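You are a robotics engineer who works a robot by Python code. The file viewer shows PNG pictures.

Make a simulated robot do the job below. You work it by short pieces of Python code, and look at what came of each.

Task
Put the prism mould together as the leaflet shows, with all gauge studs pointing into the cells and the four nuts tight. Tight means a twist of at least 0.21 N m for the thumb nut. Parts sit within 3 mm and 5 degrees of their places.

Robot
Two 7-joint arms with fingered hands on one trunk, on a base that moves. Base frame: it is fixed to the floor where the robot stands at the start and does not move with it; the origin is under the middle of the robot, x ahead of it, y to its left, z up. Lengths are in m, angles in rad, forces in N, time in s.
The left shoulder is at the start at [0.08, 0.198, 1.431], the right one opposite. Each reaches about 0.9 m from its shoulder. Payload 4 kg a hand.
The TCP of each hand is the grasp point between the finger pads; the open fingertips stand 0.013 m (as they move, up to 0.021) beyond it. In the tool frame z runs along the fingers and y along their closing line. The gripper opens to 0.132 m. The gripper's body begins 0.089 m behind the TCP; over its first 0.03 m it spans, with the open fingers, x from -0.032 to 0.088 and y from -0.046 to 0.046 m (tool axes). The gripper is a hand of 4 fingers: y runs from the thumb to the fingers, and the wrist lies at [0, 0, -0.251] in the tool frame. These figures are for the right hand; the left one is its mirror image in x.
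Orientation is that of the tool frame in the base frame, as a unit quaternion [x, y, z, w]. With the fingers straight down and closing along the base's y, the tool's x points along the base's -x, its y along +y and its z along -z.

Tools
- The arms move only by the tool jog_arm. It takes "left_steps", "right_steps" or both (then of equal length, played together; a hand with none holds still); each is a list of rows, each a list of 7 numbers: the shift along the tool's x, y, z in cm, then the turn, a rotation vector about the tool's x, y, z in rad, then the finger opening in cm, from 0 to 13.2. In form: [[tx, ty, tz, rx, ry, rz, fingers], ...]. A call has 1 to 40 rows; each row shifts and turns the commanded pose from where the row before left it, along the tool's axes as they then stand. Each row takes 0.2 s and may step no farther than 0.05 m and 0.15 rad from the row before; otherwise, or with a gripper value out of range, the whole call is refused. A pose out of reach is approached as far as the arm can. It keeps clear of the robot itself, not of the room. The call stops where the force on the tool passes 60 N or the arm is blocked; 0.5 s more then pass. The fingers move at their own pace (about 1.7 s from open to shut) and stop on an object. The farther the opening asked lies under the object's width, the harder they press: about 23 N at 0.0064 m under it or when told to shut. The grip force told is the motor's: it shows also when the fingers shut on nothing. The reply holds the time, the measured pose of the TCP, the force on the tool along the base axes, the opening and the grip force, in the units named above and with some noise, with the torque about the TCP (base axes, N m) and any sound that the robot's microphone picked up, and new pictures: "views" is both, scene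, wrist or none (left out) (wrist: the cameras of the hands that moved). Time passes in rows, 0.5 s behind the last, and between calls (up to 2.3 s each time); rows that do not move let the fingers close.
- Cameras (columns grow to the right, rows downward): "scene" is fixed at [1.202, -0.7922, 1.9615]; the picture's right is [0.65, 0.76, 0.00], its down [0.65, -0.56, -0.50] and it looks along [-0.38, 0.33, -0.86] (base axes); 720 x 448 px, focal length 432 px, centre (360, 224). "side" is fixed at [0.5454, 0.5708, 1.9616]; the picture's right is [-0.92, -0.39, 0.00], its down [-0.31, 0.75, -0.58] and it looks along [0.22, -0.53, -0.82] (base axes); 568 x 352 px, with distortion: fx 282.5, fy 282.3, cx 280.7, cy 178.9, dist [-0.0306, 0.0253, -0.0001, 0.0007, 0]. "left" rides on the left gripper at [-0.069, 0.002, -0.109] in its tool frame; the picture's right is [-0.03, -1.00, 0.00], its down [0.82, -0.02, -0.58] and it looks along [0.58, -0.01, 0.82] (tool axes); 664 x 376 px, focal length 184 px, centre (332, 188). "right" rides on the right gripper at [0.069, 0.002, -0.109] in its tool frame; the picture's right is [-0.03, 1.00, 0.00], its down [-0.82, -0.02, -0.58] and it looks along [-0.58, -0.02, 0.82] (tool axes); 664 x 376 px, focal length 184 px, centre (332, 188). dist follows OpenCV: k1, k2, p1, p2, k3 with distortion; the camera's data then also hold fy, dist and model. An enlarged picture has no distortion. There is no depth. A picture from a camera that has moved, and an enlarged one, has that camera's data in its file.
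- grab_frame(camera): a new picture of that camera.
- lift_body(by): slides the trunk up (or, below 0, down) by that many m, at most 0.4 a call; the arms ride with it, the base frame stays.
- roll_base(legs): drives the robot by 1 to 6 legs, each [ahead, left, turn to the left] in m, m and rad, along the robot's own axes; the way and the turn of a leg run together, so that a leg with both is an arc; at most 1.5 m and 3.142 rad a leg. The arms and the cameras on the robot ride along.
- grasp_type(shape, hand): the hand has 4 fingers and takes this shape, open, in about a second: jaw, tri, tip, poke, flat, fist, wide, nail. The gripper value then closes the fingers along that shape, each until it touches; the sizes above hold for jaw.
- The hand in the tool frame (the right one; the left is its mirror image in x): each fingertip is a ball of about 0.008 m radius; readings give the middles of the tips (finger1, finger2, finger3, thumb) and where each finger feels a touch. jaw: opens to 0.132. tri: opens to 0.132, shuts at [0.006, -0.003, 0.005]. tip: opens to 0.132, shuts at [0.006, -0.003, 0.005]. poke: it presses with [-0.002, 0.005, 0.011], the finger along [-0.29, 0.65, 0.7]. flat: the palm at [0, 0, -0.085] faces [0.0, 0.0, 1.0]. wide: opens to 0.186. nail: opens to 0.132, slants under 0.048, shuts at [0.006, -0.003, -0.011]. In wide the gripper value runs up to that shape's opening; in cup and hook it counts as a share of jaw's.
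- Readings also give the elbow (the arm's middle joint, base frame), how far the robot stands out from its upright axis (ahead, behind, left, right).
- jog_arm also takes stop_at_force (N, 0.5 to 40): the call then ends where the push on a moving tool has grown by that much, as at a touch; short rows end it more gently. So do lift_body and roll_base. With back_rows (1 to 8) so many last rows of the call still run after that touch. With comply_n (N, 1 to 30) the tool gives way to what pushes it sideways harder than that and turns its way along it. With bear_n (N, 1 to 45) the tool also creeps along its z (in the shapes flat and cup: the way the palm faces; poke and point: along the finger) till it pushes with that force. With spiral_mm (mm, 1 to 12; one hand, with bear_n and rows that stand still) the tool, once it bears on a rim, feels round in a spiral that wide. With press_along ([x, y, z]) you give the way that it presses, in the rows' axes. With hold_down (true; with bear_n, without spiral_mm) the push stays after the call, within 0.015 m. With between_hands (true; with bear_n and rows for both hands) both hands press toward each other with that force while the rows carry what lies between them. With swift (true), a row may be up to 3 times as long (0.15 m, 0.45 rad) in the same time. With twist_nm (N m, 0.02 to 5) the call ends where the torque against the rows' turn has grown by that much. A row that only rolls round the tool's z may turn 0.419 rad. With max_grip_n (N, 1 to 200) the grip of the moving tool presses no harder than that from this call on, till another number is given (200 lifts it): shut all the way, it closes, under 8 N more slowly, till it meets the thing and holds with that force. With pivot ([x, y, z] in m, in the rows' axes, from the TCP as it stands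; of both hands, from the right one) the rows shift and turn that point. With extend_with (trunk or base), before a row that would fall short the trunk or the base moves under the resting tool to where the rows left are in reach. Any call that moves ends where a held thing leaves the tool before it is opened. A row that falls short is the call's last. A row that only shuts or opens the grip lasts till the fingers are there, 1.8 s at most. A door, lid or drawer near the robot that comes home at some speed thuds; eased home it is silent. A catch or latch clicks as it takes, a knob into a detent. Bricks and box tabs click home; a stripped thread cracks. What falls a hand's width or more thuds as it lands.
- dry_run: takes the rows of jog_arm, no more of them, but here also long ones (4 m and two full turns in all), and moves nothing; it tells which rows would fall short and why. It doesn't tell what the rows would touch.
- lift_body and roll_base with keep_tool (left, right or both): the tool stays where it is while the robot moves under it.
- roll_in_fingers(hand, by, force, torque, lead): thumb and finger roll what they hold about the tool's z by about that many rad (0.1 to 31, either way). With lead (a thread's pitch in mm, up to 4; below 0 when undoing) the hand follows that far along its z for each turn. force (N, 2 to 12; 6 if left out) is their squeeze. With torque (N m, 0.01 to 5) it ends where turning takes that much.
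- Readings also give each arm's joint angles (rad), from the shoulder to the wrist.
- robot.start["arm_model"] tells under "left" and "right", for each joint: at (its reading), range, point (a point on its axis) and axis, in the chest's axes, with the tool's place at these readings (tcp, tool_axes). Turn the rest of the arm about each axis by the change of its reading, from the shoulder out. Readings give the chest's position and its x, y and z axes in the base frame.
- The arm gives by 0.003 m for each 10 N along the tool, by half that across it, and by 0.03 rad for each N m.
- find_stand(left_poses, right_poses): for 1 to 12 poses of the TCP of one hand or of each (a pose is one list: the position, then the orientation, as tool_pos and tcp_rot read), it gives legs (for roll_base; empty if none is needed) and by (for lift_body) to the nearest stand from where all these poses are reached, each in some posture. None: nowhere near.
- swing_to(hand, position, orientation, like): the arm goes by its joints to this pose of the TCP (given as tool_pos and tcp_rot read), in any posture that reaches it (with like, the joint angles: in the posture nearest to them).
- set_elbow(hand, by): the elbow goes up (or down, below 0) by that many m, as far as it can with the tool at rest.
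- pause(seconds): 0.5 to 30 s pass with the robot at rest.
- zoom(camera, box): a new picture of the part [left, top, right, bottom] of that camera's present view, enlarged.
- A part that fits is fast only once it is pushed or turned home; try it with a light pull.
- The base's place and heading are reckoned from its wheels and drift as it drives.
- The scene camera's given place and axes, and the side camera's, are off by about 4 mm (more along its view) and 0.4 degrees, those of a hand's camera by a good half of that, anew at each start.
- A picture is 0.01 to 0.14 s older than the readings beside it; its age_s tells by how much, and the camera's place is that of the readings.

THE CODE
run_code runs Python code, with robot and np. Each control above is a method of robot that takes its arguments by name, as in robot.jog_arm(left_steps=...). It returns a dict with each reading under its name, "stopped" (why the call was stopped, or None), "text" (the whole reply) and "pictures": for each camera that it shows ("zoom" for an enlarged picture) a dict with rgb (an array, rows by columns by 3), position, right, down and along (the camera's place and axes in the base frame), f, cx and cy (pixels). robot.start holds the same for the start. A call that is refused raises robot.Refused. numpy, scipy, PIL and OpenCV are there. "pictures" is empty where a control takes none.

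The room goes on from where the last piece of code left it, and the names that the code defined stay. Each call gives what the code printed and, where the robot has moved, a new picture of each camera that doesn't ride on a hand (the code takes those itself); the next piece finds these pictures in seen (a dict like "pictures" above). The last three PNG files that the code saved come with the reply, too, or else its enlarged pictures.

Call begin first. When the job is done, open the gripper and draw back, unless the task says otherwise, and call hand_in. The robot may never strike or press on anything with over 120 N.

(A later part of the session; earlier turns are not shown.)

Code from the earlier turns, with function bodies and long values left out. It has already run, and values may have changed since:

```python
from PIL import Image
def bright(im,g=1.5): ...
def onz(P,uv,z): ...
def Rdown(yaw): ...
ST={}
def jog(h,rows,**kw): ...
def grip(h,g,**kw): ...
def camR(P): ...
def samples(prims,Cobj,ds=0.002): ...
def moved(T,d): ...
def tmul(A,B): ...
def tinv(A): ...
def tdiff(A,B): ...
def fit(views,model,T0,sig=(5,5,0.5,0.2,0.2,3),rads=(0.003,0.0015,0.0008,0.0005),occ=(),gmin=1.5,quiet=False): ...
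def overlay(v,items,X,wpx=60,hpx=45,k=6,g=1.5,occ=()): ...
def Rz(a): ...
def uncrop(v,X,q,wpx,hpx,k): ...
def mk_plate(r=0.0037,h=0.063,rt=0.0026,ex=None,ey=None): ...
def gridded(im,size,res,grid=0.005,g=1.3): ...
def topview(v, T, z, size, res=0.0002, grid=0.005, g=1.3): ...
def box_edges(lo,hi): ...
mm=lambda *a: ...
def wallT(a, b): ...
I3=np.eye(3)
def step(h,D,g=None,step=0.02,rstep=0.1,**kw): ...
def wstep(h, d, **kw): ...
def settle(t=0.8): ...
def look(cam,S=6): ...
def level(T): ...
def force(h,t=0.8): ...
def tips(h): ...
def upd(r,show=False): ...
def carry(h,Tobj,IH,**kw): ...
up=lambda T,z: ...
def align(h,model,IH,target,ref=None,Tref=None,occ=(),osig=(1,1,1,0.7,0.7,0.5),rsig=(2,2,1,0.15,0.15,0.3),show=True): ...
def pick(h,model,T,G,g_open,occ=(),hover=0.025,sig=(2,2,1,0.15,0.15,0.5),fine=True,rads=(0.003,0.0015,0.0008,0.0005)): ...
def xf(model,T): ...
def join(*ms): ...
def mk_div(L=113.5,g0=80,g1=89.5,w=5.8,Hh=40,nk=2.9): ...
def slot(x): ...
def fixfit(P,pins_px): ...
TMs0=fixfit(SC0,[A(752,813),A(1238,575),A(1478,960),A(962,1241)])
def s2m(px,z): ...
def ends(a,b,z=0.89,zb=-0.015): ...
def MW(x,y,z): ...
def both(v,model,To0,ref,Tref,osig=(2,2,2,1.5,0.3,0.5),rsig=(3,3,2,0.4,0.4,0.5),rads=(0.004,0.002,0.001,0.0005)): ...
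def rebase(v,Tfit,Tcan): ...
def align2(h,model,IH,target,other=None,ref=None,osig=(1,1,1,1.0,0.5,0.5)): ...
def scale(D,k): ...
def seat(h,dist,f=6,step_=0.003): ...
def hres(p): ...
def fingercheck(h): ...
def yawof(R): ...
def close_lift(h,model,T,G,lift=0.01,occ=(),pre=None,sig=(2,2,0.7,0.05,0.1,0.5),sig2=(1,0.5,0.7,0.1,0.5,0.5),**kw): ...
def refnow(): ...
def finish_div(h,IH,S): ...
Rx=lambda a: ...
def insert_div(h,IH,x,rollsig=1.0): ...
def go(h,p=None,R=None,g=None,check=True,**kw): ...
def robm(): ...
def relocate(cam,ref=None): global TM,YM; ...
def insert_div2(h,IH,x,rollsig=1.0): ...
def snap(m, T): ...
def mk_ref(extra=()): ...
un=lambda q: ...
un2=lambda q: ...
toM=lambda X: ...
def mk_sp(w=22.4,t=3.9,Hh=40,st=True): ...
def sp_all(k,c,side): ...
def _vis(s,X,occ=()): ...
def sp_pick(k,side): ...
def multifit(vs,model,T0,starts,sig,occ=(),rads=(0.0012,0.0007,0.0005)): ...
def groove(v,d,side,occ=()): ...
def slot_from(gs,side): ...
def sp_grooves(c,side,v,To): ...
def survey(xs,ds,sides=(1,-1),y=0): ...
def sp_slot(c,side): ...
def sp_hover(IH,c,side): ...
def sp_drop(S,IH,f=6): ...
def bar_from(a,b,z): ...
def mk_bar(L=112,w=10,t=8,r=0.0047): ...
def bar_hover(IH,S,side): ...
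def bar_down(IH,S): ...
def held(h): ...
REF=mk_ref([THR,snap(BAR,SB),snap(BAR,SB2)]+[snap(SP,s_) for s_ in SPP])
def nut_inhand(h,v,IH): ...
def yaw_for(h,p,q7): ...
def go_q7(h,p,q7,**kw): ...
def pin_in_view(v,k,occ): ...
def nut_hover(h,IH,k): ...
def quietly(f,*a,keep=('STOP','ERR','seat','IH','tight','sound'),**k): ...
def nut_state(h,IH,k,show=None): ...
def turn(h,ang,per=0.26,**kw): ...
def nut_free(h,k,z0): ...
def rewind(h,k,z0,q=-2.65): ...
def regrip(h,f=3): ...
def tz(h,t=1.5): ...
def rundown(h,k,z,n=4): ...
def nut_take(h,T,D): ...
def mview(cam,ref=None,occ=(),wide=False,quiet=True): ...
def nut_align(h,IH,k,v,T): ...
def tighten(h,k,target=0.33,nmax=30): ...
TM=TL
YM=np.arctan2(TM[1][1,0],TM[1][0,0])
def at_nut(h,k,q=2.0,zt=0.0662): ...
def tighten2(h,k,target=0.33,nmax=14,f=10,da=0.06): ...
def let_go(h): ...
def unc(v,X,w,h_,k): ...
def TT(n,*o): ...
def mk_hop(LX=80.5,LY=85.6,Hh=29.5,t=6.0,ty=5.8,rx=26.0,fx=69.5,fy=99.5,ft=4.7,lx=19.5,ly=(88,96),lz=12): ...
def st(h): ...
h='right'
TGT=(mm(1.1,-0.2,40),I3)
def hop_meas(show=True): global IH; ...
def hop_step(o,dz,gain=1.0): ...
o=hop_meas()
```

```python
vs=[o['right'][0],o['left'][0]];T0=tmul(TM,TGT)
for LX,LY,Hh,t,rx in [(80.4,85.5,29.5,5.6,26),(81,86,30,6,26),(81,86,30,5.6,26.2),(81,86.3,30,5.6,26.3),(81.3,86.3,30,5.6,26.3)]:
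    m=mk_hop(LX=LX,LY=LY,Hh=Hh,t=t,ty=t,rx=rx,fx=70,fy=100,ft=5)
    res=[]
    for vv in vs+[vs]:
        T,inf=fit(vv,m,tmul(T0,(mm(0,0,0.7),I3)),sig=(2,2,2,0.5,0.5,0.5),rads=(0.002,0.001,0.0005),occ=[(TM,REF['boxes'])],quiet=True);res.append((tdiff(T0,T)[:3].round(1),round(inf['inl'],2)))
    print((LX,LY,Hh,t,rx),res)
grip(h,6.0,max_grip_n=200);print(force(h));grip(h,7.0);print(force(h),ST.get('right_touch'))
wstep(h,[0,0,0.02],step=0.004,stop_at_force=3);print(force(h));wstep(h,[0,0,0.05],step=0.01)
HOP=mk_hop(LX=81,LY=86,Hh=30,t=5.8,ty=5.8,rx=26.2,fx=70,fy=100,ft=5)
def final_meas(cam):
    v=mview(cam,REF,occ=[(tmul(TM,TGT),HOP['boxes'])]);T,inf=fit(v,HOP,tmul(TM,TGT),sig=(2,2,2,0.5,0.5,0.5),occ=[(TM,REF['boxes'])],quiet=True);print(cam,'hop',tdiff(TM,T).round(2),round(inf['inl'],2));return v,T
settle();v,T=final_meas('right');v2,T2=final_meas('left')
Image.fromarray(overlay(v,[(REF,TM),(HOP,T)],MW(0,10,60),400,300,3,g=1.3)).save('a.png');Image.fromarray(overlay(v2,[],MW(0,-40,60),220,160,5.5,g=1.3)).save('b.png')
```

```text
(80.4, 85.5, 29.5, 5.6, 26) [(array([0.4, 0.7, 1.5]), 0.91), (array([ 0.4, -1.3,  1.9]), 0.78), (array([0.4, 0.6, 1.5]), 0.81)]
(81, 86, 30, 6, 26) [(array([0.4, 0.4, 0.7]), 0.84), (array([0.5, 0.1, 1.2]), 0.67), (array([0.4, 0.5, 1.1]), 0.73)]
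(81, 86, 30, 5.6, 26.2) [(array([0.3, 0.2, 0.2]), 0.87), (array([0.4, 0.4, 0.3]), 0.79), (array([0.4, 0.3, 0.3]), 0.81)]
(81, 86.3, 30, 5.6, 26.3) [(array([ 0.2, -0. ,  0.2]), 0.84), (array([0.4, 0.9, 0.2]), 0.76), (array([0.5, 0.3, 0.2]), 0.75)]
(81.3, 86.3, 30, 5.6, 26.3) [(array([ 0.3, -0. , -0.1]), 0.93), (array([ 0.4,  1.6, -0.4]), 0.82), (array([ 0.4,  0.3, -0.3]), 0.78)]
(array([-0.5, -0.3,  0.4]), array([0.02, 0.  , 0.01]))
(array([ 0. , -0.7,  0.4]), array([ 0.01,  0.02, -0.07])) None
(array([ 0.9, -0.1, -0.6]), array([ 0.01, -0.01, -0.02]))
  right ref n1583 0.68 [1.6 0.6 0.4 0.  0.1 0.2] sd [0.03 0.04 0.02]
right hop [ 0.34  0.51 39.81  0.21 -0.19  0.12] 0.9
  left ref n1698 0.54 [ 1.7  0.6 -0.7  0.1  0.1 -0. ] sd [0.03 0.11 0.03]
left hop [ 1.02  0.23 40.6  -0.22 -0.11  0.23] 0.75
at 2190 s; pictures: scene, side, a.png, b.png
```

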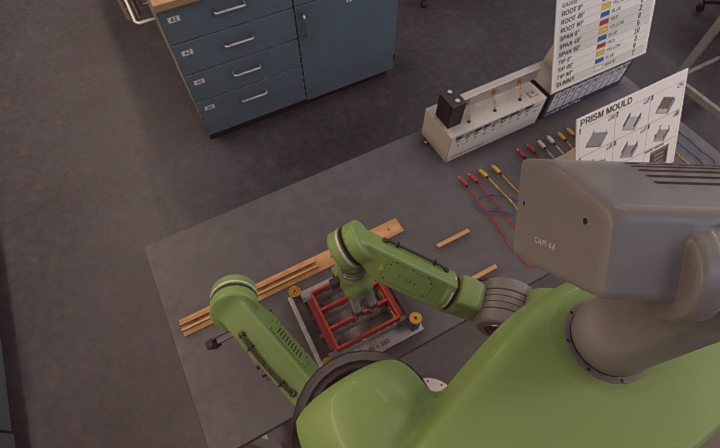

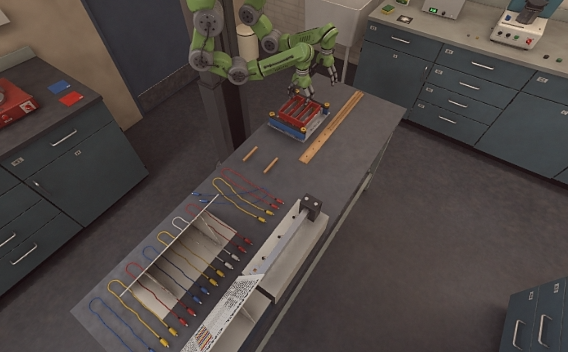

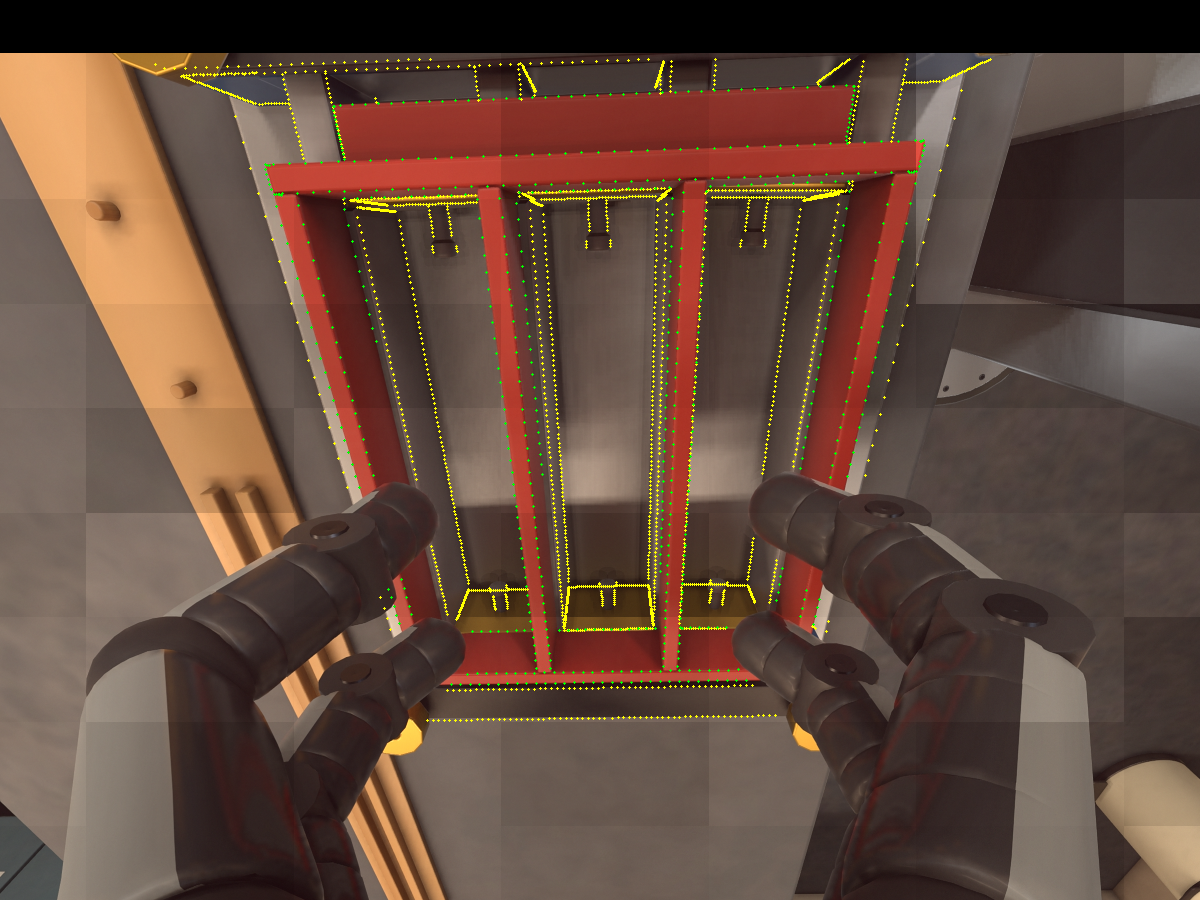

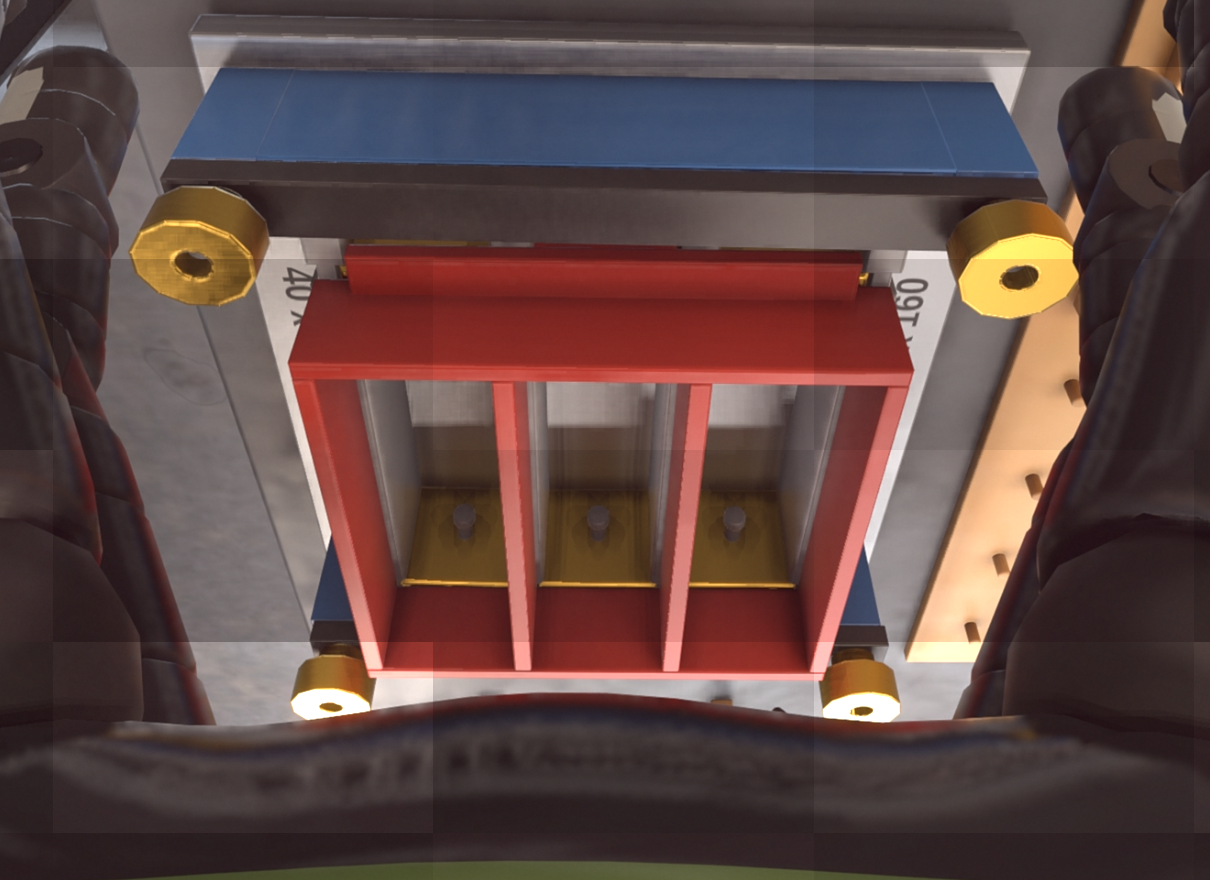

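```python
grip('right',13.2)
go('right',MW(-40,200,220),Rdown(YM-np.pi/2));go('left',MW(-30,-230,220))
r=upd(robot.roll_base(legs=[[-0.25,0,0]]));print(robm())
s0=robot.start['pictures'];print(s0.keys())
a1=robot.grab_frame(camera='scene')['pictures']['scene']['rgb'];b1=robot.grab_frame(camera='side')['pictures']['side']['rgb']
top=np.hstack([s0['scene']['rgb'],a1]);bot=np.hstack([s0['side']['rgb'],b1]);bot=np.array(Image.fromarray(bot).resize((top.shape[1],int(bot.shape[0]*top.shape[1]/bot.shape[1])),Image.LANCZOS))
Image.fromarray(np.vstack([top,bot])).save('a.png')
z1=robot.zoom(camera='scene',box=[570,65,700,200])['pictures']['zoom']['rgb']
z2=robot.zoom(camera='scene',box=[600,135,680,190])['pictures']['zoom']['rgb']
z3=robot.zoom(camera='scene',box=[275,235,445,385])['pictures']['zoom']['rgb']
Image.fromarray(z2).save('b.png');Image.fromarray(z3).save('c.png')
```

```text
(array([0.618, 0.089]), np.float64(183.4))
dict_keys(['scene', 'right', 'left', 'side'])
at 2197 s; pictures: scene, side, a.png, b.png, c.png
```

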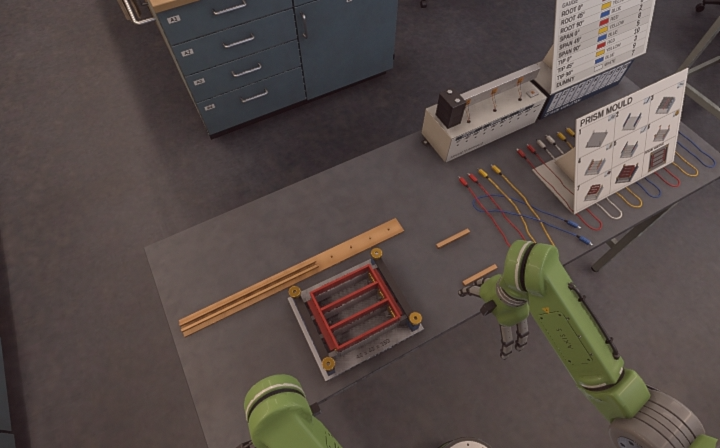

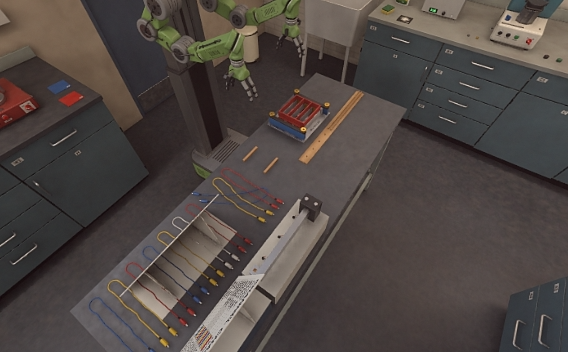

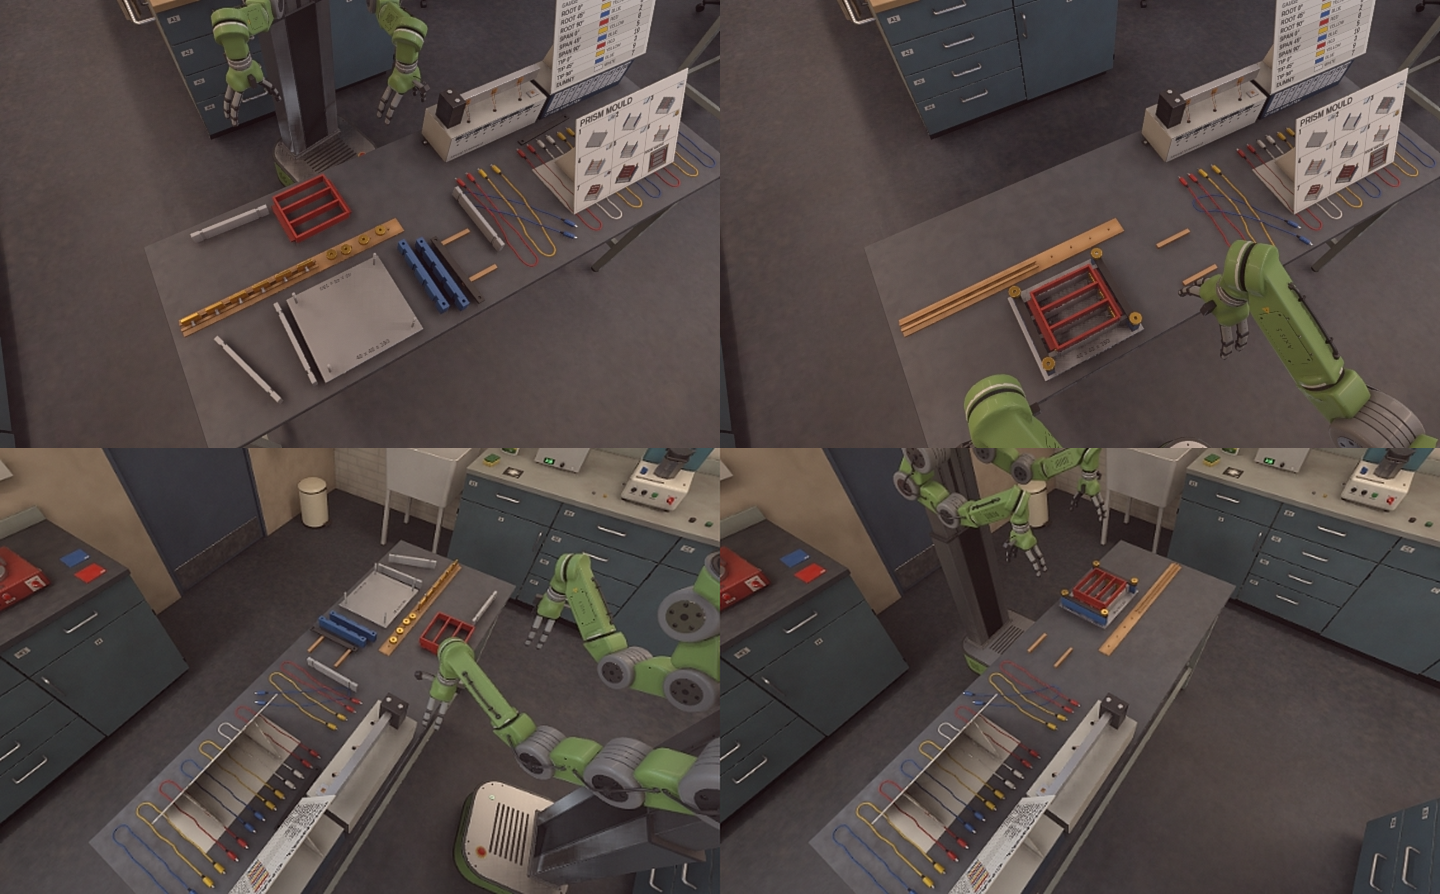

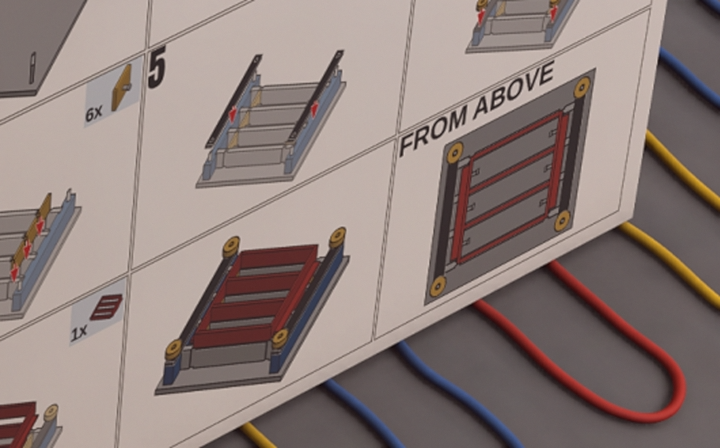

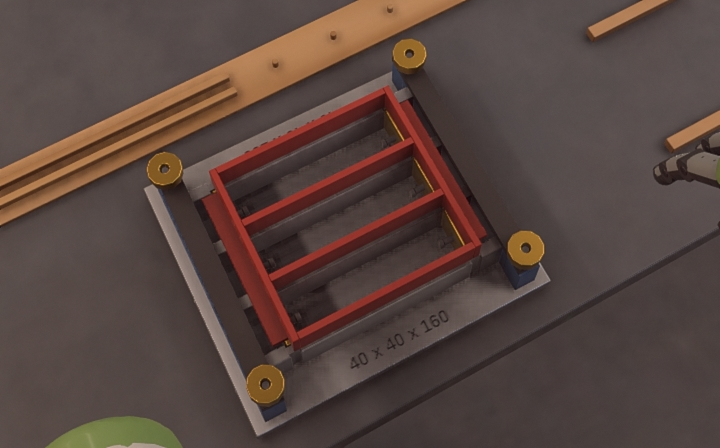

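```python
box=(445,150,610,280);k=5
def cr(im): return np.array(Image.fromarray(im[box[1]:box[3],box[0]:box[2]]).resize(((box[2]-box[0])*k,(box[3]-box[1])*k),Image.BICUBIC))
Image.fromarray(bright(np.hstack([cr(s0['scene']['rgb']),cr(a1)]),1.4).astype(np.uint8)).save('a.png')
box=(175,160,300,240);k=6
Image.fromarray(bright(np.hstack([cr(s0['side']['rgb']),cr(b1)]),1.4).astype(np.uint8)).save('b.png')
```

```text
at 2197 s; pictures: a.png, b.png
```

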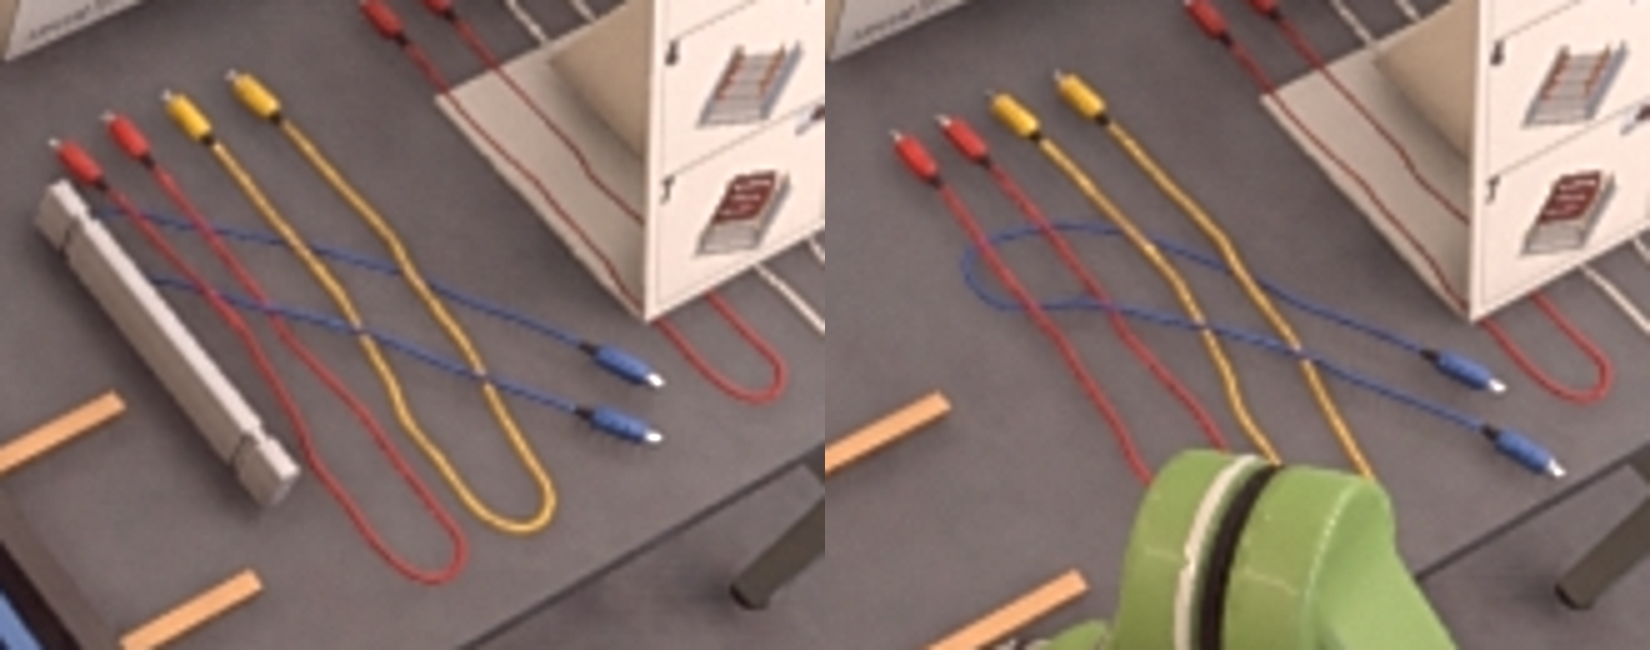

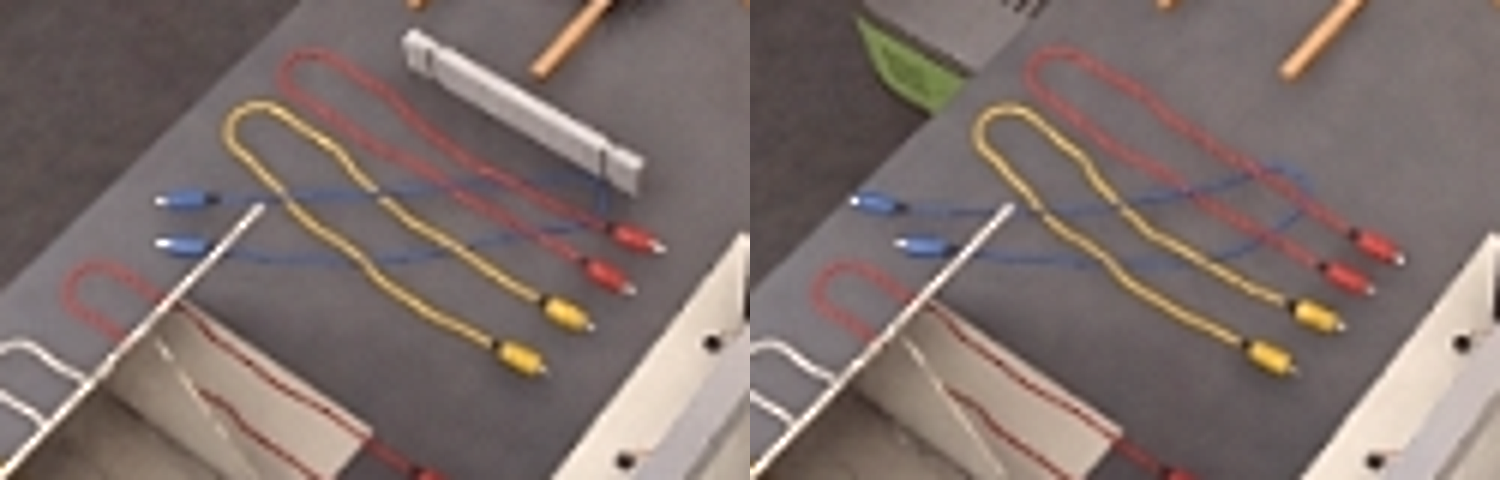

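```python
PS=s0['scene'];PD=s0['side']
def sc(u,v_,z=0.855): return onz(PS,(445+u/5-0.5,150+v_/5-0.5),z)
for n,a_,b_ in [('plug1',(622,364),(1464-825,370)),('plug2',(620,425),(1523-825,451)),('tip2',(655,437),(1557-825,470)),('tail2',(582,411),(1489-825,432)),('red1',(78,163),(915-825,157)),('red2',(128,137),(963-825,138))]:
    p0,p1=sc(*a_),sc(*b_);print(n,p0.round(3),p1.round(3),round(np.linalg.norm(p1-p0)*1000,1))
def sd(u,v_,z=0.853): return onz(PD,(175+u/6-0.5,160+v_/6-0.5),z)
for n,a_,b_ in [('plug2',(183,200),(876-750,203)),('plug1',(185,245),(926-750,245)),('loop',(602,195),(1305-750,187))]:
    p0,p1=sd(*a_),sd(*b_);print(n,p0.round(3),p1.round(3),round(np.linalg.norm(p1-p0)*1000,1))
print(sc(965-825,270),ST['robot x, y, heading'])
```

```text
plug1 [1.113 0.103 0.855] [1.123 0.108 0.855] 10.0
plug2 [1.138 0.068 0.855] [1.177 0.088 0.855] 44.6
tip2 [1.156 0.077 0.855] [1.198 0.092 0.855] 44.7
tail2 [1.117 0.059 0.855] [1.157 0.083 0.855] 46.7
red1 [ 0.803 -0.033  0.855] [ 0.804 -0.024  0.855] 9.3
red2 [0.809 0.006 0.855] [0.814 0.01  0.855] 6.3
plug2 [1.14  0.058 0.853] [1.179 0.077 0.853] 43.7
plug1 [1.117 0.092 0.853] [1.124 0.095 0.853] 6.8
loop [ 0.843 -0.071  0.853] [ 0.879 -0.064  0.853] 37.4
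[ 0.8818 -0.0636  0.855 ] [1.5348, -0.6213, 2.916]
at 2197 s; pictures: none, as the robot has not moved
```

```python
def s2M(X): return (tinv(TMs0)[0]+tinv(TMs0)[1]@X)*1000
print('TMs0',TMs0[0],np.degrees(np.arctan2(TMs0[1][1,0],TMs0[1][0,0])),'TM',TM[0],np.degrees(YM))
for n,X in [('plug2 now',sc(1523-825,451)),('plug2 start',sc(620,425)),('plug1 now',sc(1464-825,370)),('leaflet foot',sc(648,320,0.85)),('stand corner',sc(436,98,0.85)),('loop',sc(965-825,270)),('edge',sc(1600-825,485,0.85))]: print(n,s2M(X).round(0))
for n,px in [('cab corner',(146,176)),('cab corner2',(75,262)),('bin',(248,60))]: print(n,s2M(onz(PD,px,0)).round(0))
print('leg foot',s2M(onz(PS,(595,270),0)).round(0))
foot=sc(648,320,0.85)
for z in(1.05,1.1,1.15): print(z,s2M(onz(PS,(576,119),z)).round(0))
z=robot.zoom(camera='scene',box=[520,180,620,260])['pictures']['zoom']['rgb'];Image.fromarray(z).save('a.png')
```

```text
TMs0 [ 0.9132 -0.5656  0.865 ] -12.27987074498534 TM [ 0.9172 -0.5328  0.865 ] -16.363112836348392
plug2 now [119. 695. -10.]
plug2 start [ 84. 667. -10.]
plug1 now [ 61. 702. -10.]
leaflet foot [ 36. 735. -15.]
stand corner [-156.  732.  -15.]
loop [-137.  484.  -10.]
edge [156. 722. -15.]
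cab corner [1153.  534. -865.]
cab corner2 [ 968. 1314. -865.]
bin [ 1520. -1315.  -865.]
leg foot [ 110. 1282. -865.]
1.05 [-148.  799.  185.]
1.1 [-122.  746.  235.]
1.15 [-96. 694. 285.]
at 2197 s; pictures: a.png
```

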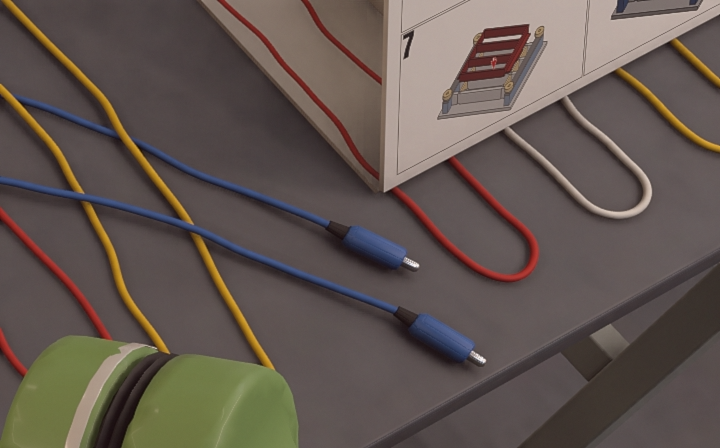

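```python
r=upd(robot.roll_base(legs=[[0.06,-0.33,0]]));print(robm());st('right');st('left')
h='right';ang=np.arctan2(0.62,0.78)
go(h,MW(135,660,130),Rdown(YM+np.pi+ang),g=3.0);st(h);settle()
v=look(h);Image.fromarray(overlay(v,[],MW(60,660,-10),400,300,3,g=1.3)).save('a.png')
im=topview(v,TM,-0.008,((-0.05,0.19),(0.56,0.80)),res=0.00025,grid=0.02,g=1.3);Image.fromarray(np.asarray(im).astype(np.uint8)).save('b.png')
```

```text
(array([0.543, 0.409]), np.float64(183.2))
right M [125.8 540.4 216.7] yaw -89.90 z [ 0.0032 -0.0076 -1.    ] F [-0.1, 0.7, 0.0] T [-0.03, 0.0, 0.01] gap 0.1311 0.0 q [-0.127, -0.724, 1.623, 1.136, 1.93, 2.775, -1.031]
left M [138.2 106.3 222.2] yaw -89.48 z [-0.0056  0.0008 -1.    ] F [1.1, 0.2, -0.6] T [0.03, -0.04, 0.05] gap 0.1318 0.0 q [0.236, -0.602, 1.559, 1.103, 1.868, 2.84, -1.557]
right M [135.2 659.4 133.7] yaw -141.38 z [-0.0008  0.0039 -1.    ] F [-0.1, 0.0, 0.0] T [0.0, -0.01, -0.01] gap 0.0342 3.0 q [0.237, -0.614, 1.173, 1.391, 2.128, 2.536, -0.293]
at 2204 s; pictures: scene, side, a.png, b.png
```

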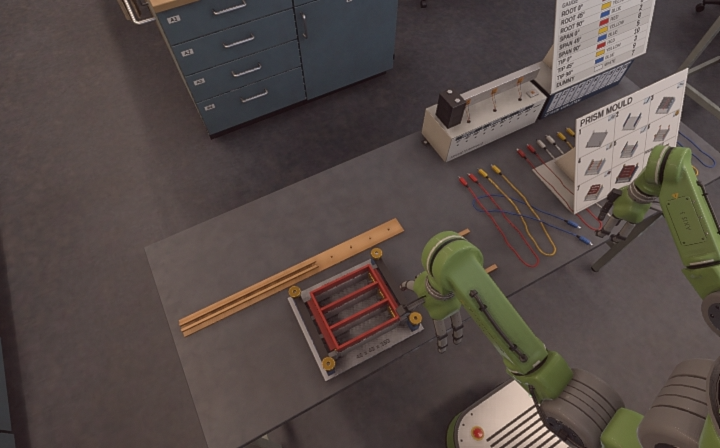

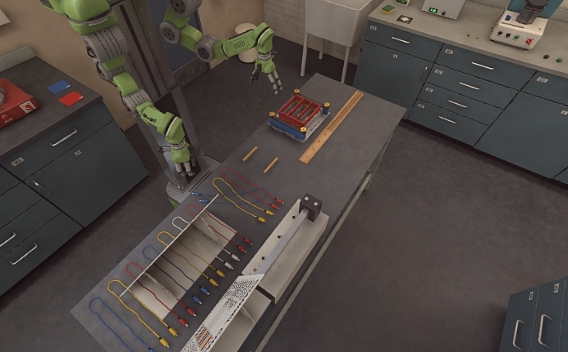

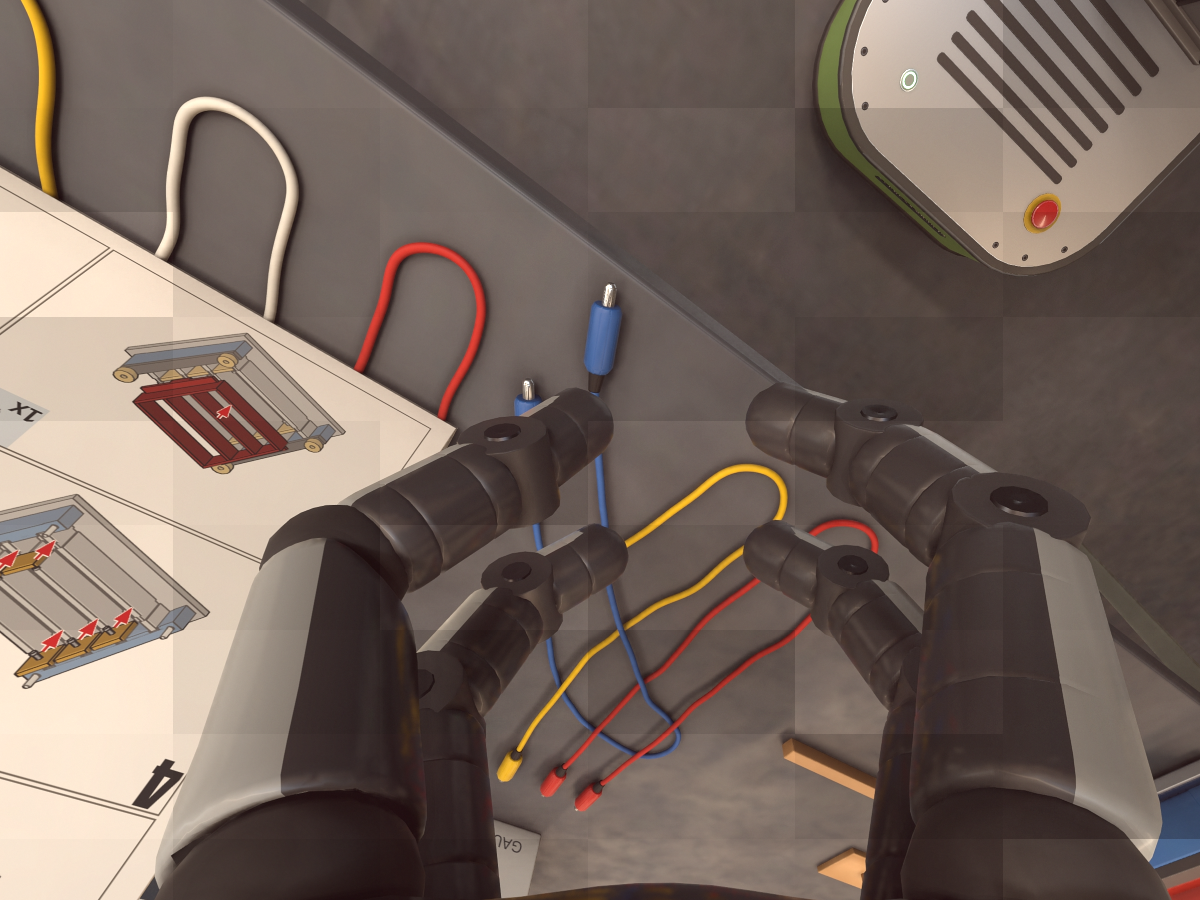

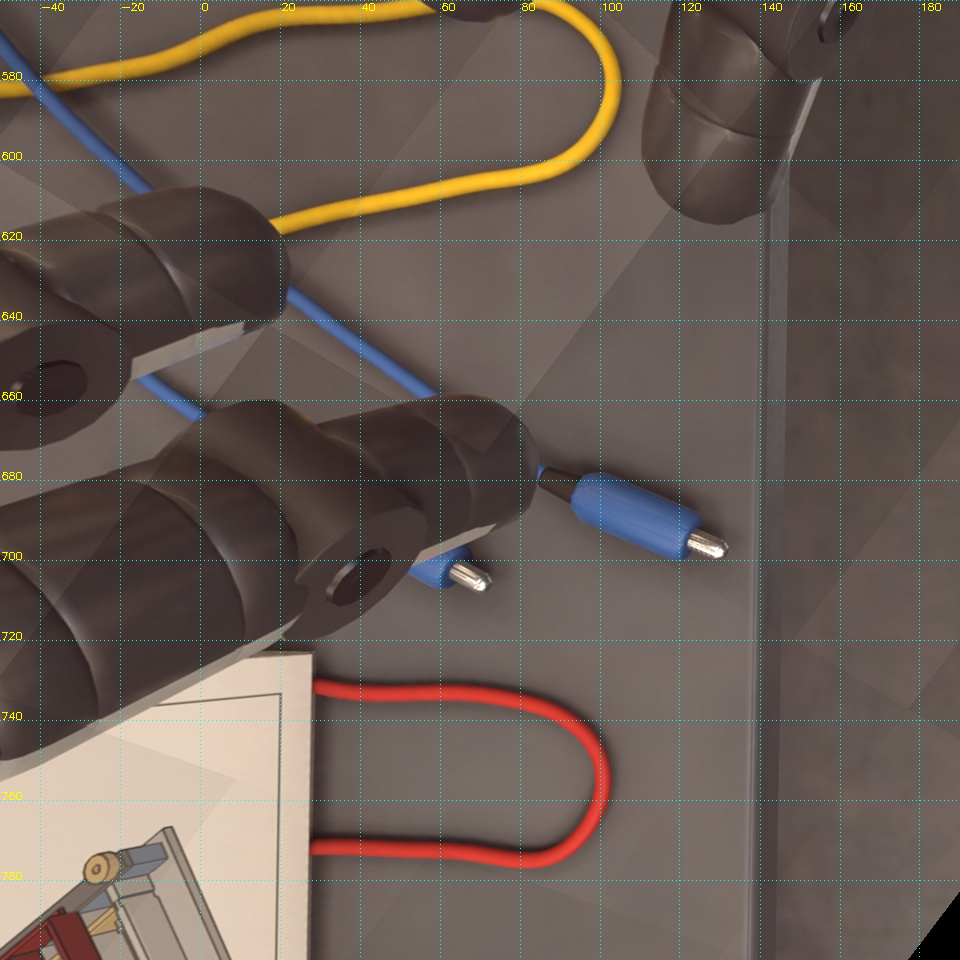

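```python
a0=np.radians(23.5);ax=np.array([np.cos(a0),np.sin(a0)]);pc=np.array([109.,689.]);tc=pc+18*ax
go(h,MW(*tc,60),Rdown(YM+np.pi+a0),g=2.8);go(h,MW(*tc,25),step=0.008,stop_at_force=4);settle()
v=look(h);st(h)
im=topview(v,TM,-0.0085,((0.03,0.16),(0.64,0.74)),res=0.00015,grid=0.01,g=1.3);Image.fromarray(np.asarray(im).astype(np.uint8)).save('b.png')
Image.fromarray(overlay(v,[],MW(100,685,-8),240,180,4,g=1.3)).save('a.png')
```

```text
right M [126.1 696.5  25.7] yaw -156.64 z [-0.0018 -0.0041 -1.    ] F [0.5, -0.5, -0.3] T [0.01, -0.01, -0.02] gap 0.0272 0.0 q [0.346, -0.377, 0.735, 1.363, 2.409, 2.135, 0.141]
at 2208 s; pictures: scene, side, b.png, a.png
```

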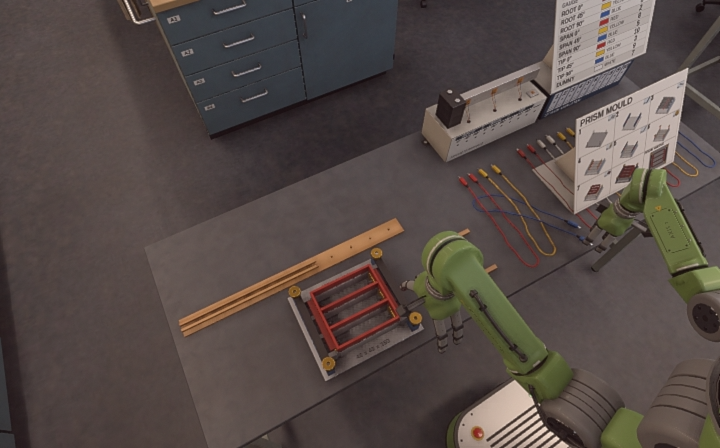

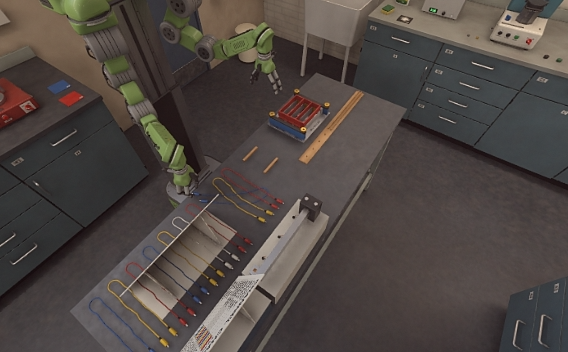

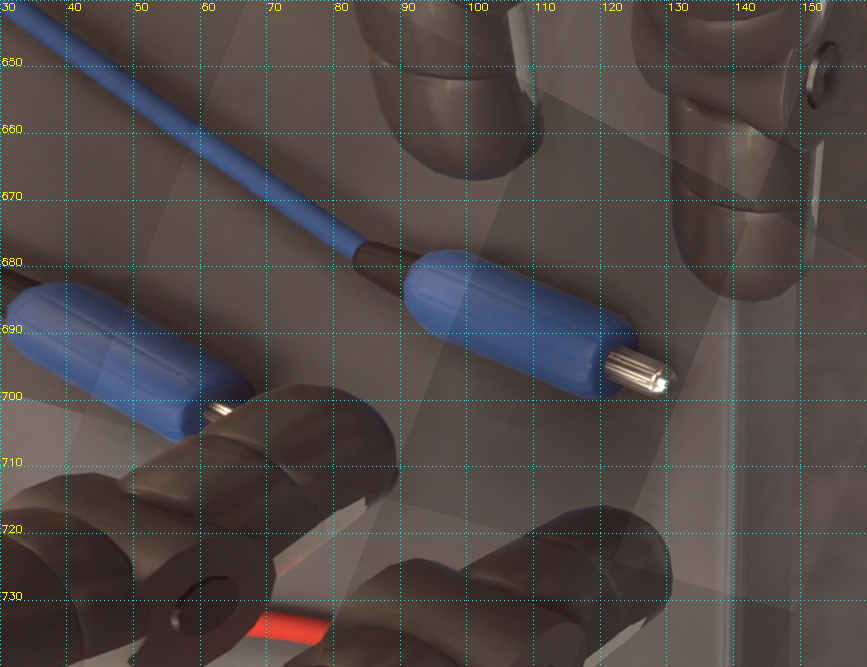

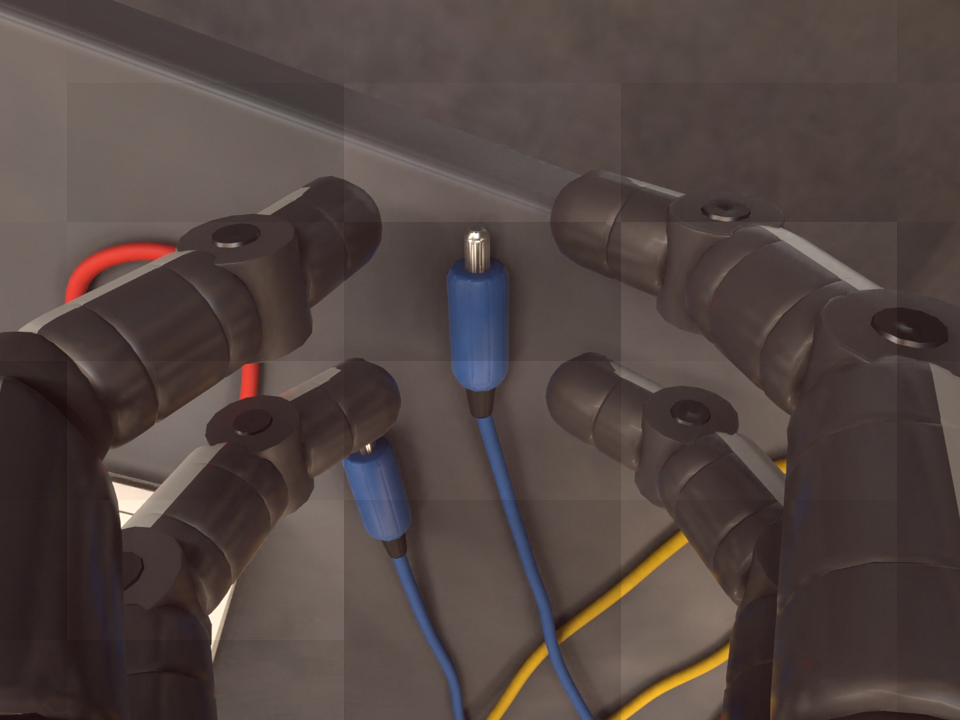

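```python
r=wstep(h,[0,0,-0.018],step=0.004,stop_at_force=3);r=seat(h,0.0075,2,0.001);st(h);print(ST.get('right_touch'))
if r['stopped']: wstep(h,[0,0,0.001])
grip(h,1.8);grip(h,0,max_grip_n=4);settle(0.8);st(h);print(ST.get('right_touch'),ST['right_fingertips'])
v=look(h);Image.fromarray(overlay(v,[],MW(100,685,-8),240,180,4,g=1.3)).save('a.png')
```

```text
seat dz -6.8 [-0.2 -0.4 -0.2] [-0.1  0.  -0.4]
right M [125.8 697.   -0.4] yaw -156.64 z [-0.0018 -0.0041 -1.    ] F [-0.1, 0.0, -0.4] T [-0.04, 0.0, -0.02] gap 0.0272 0.0 q [0.344, -0.339, 0.663, 1.332, 2.466, 2.033, 0.199]
None
right M [125.8 697.   -0.4] yaw -156.64 z [-0.0018 -0.0041 -1.    ] F [0.8, -0.9, 0.1] T [0.03, 0.0, 0.01] gap 0.0025 3.3 q [0.344, -0.339, 0.663, 1.332, 2.466, 2.033, 0.199]
[None, [-0.0193, 0.0071, 0.0071], [-0.0183, -0.007, 0.0069], None] [[0.0176, 0.0055, 0.0046], [-0.0177, 0.0131, 0.0047], [-0.0174, -0.0119, 0.0055], [0.0184, -0.0064, 0.005]]
at 2217 s; pictures: scene, side, a.png
```

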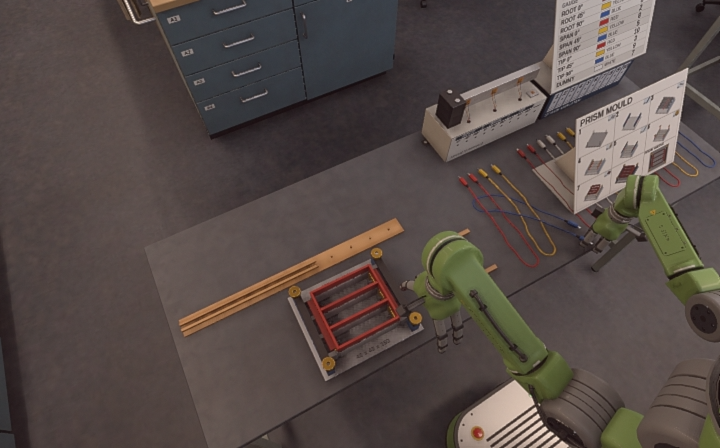

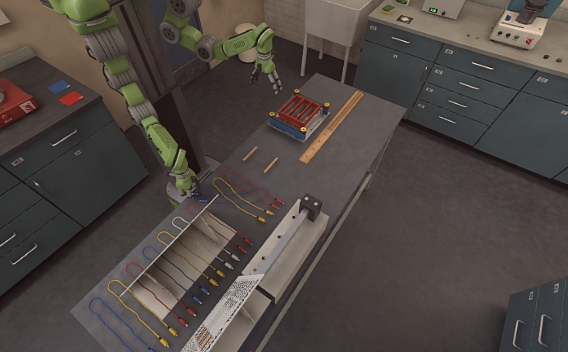

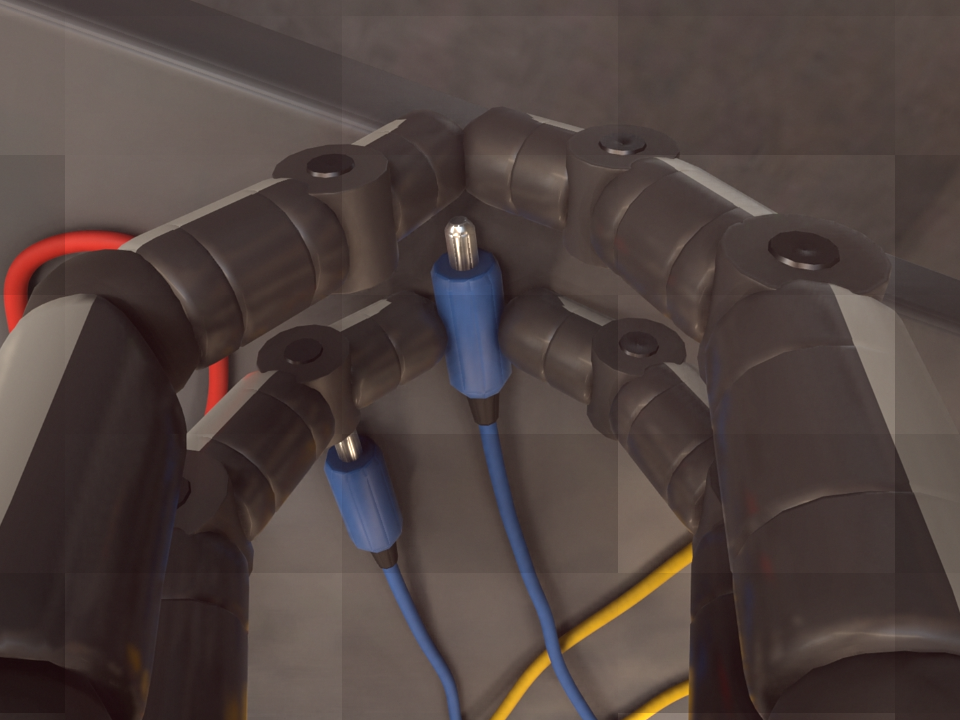

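```python
def plug_to(pc,a):
    ax=np.array([np.cos(a),np.sin(a)]);return go(h,MW(*(np.array(pc)+18*ax),0.8),Rdown(YM+np.pi+a),step=0.003,stop_at_force=4)
plug_to((91,676),np.radians(30));settle();st(h)
def leadpic():
    a1=robot.grab_frame(camera='scene')['pictures']['scene']['rgb'];global box,k
    box=(445,150,610,280);k=5;Image.fromarray(bright(np.hstack([cr(s0['scene']['rgb']),cr(a1)]),1.4).astype(np.uint8)).save('b.png')
v=look(h);Image.fromarray(overlay(v,[],MW(40,640,-8),300,220,3.5,g=1.3)).save('a.png');leadpic()
```

```text
right M [106.2 684.4  -1.1] yaw -150.08 z [ 0.0037  0.0025 -1.    ] F [-0.1, 0.3, -1.1] T [-0.01, 0.02, 0.02] gap 0.0025 4.3 q [0.291, -0.286, 0.658, 1.281, 2.463, 2.03, 0.14]
at 2221 s; pictures: scene, side, a.png, b.png
```

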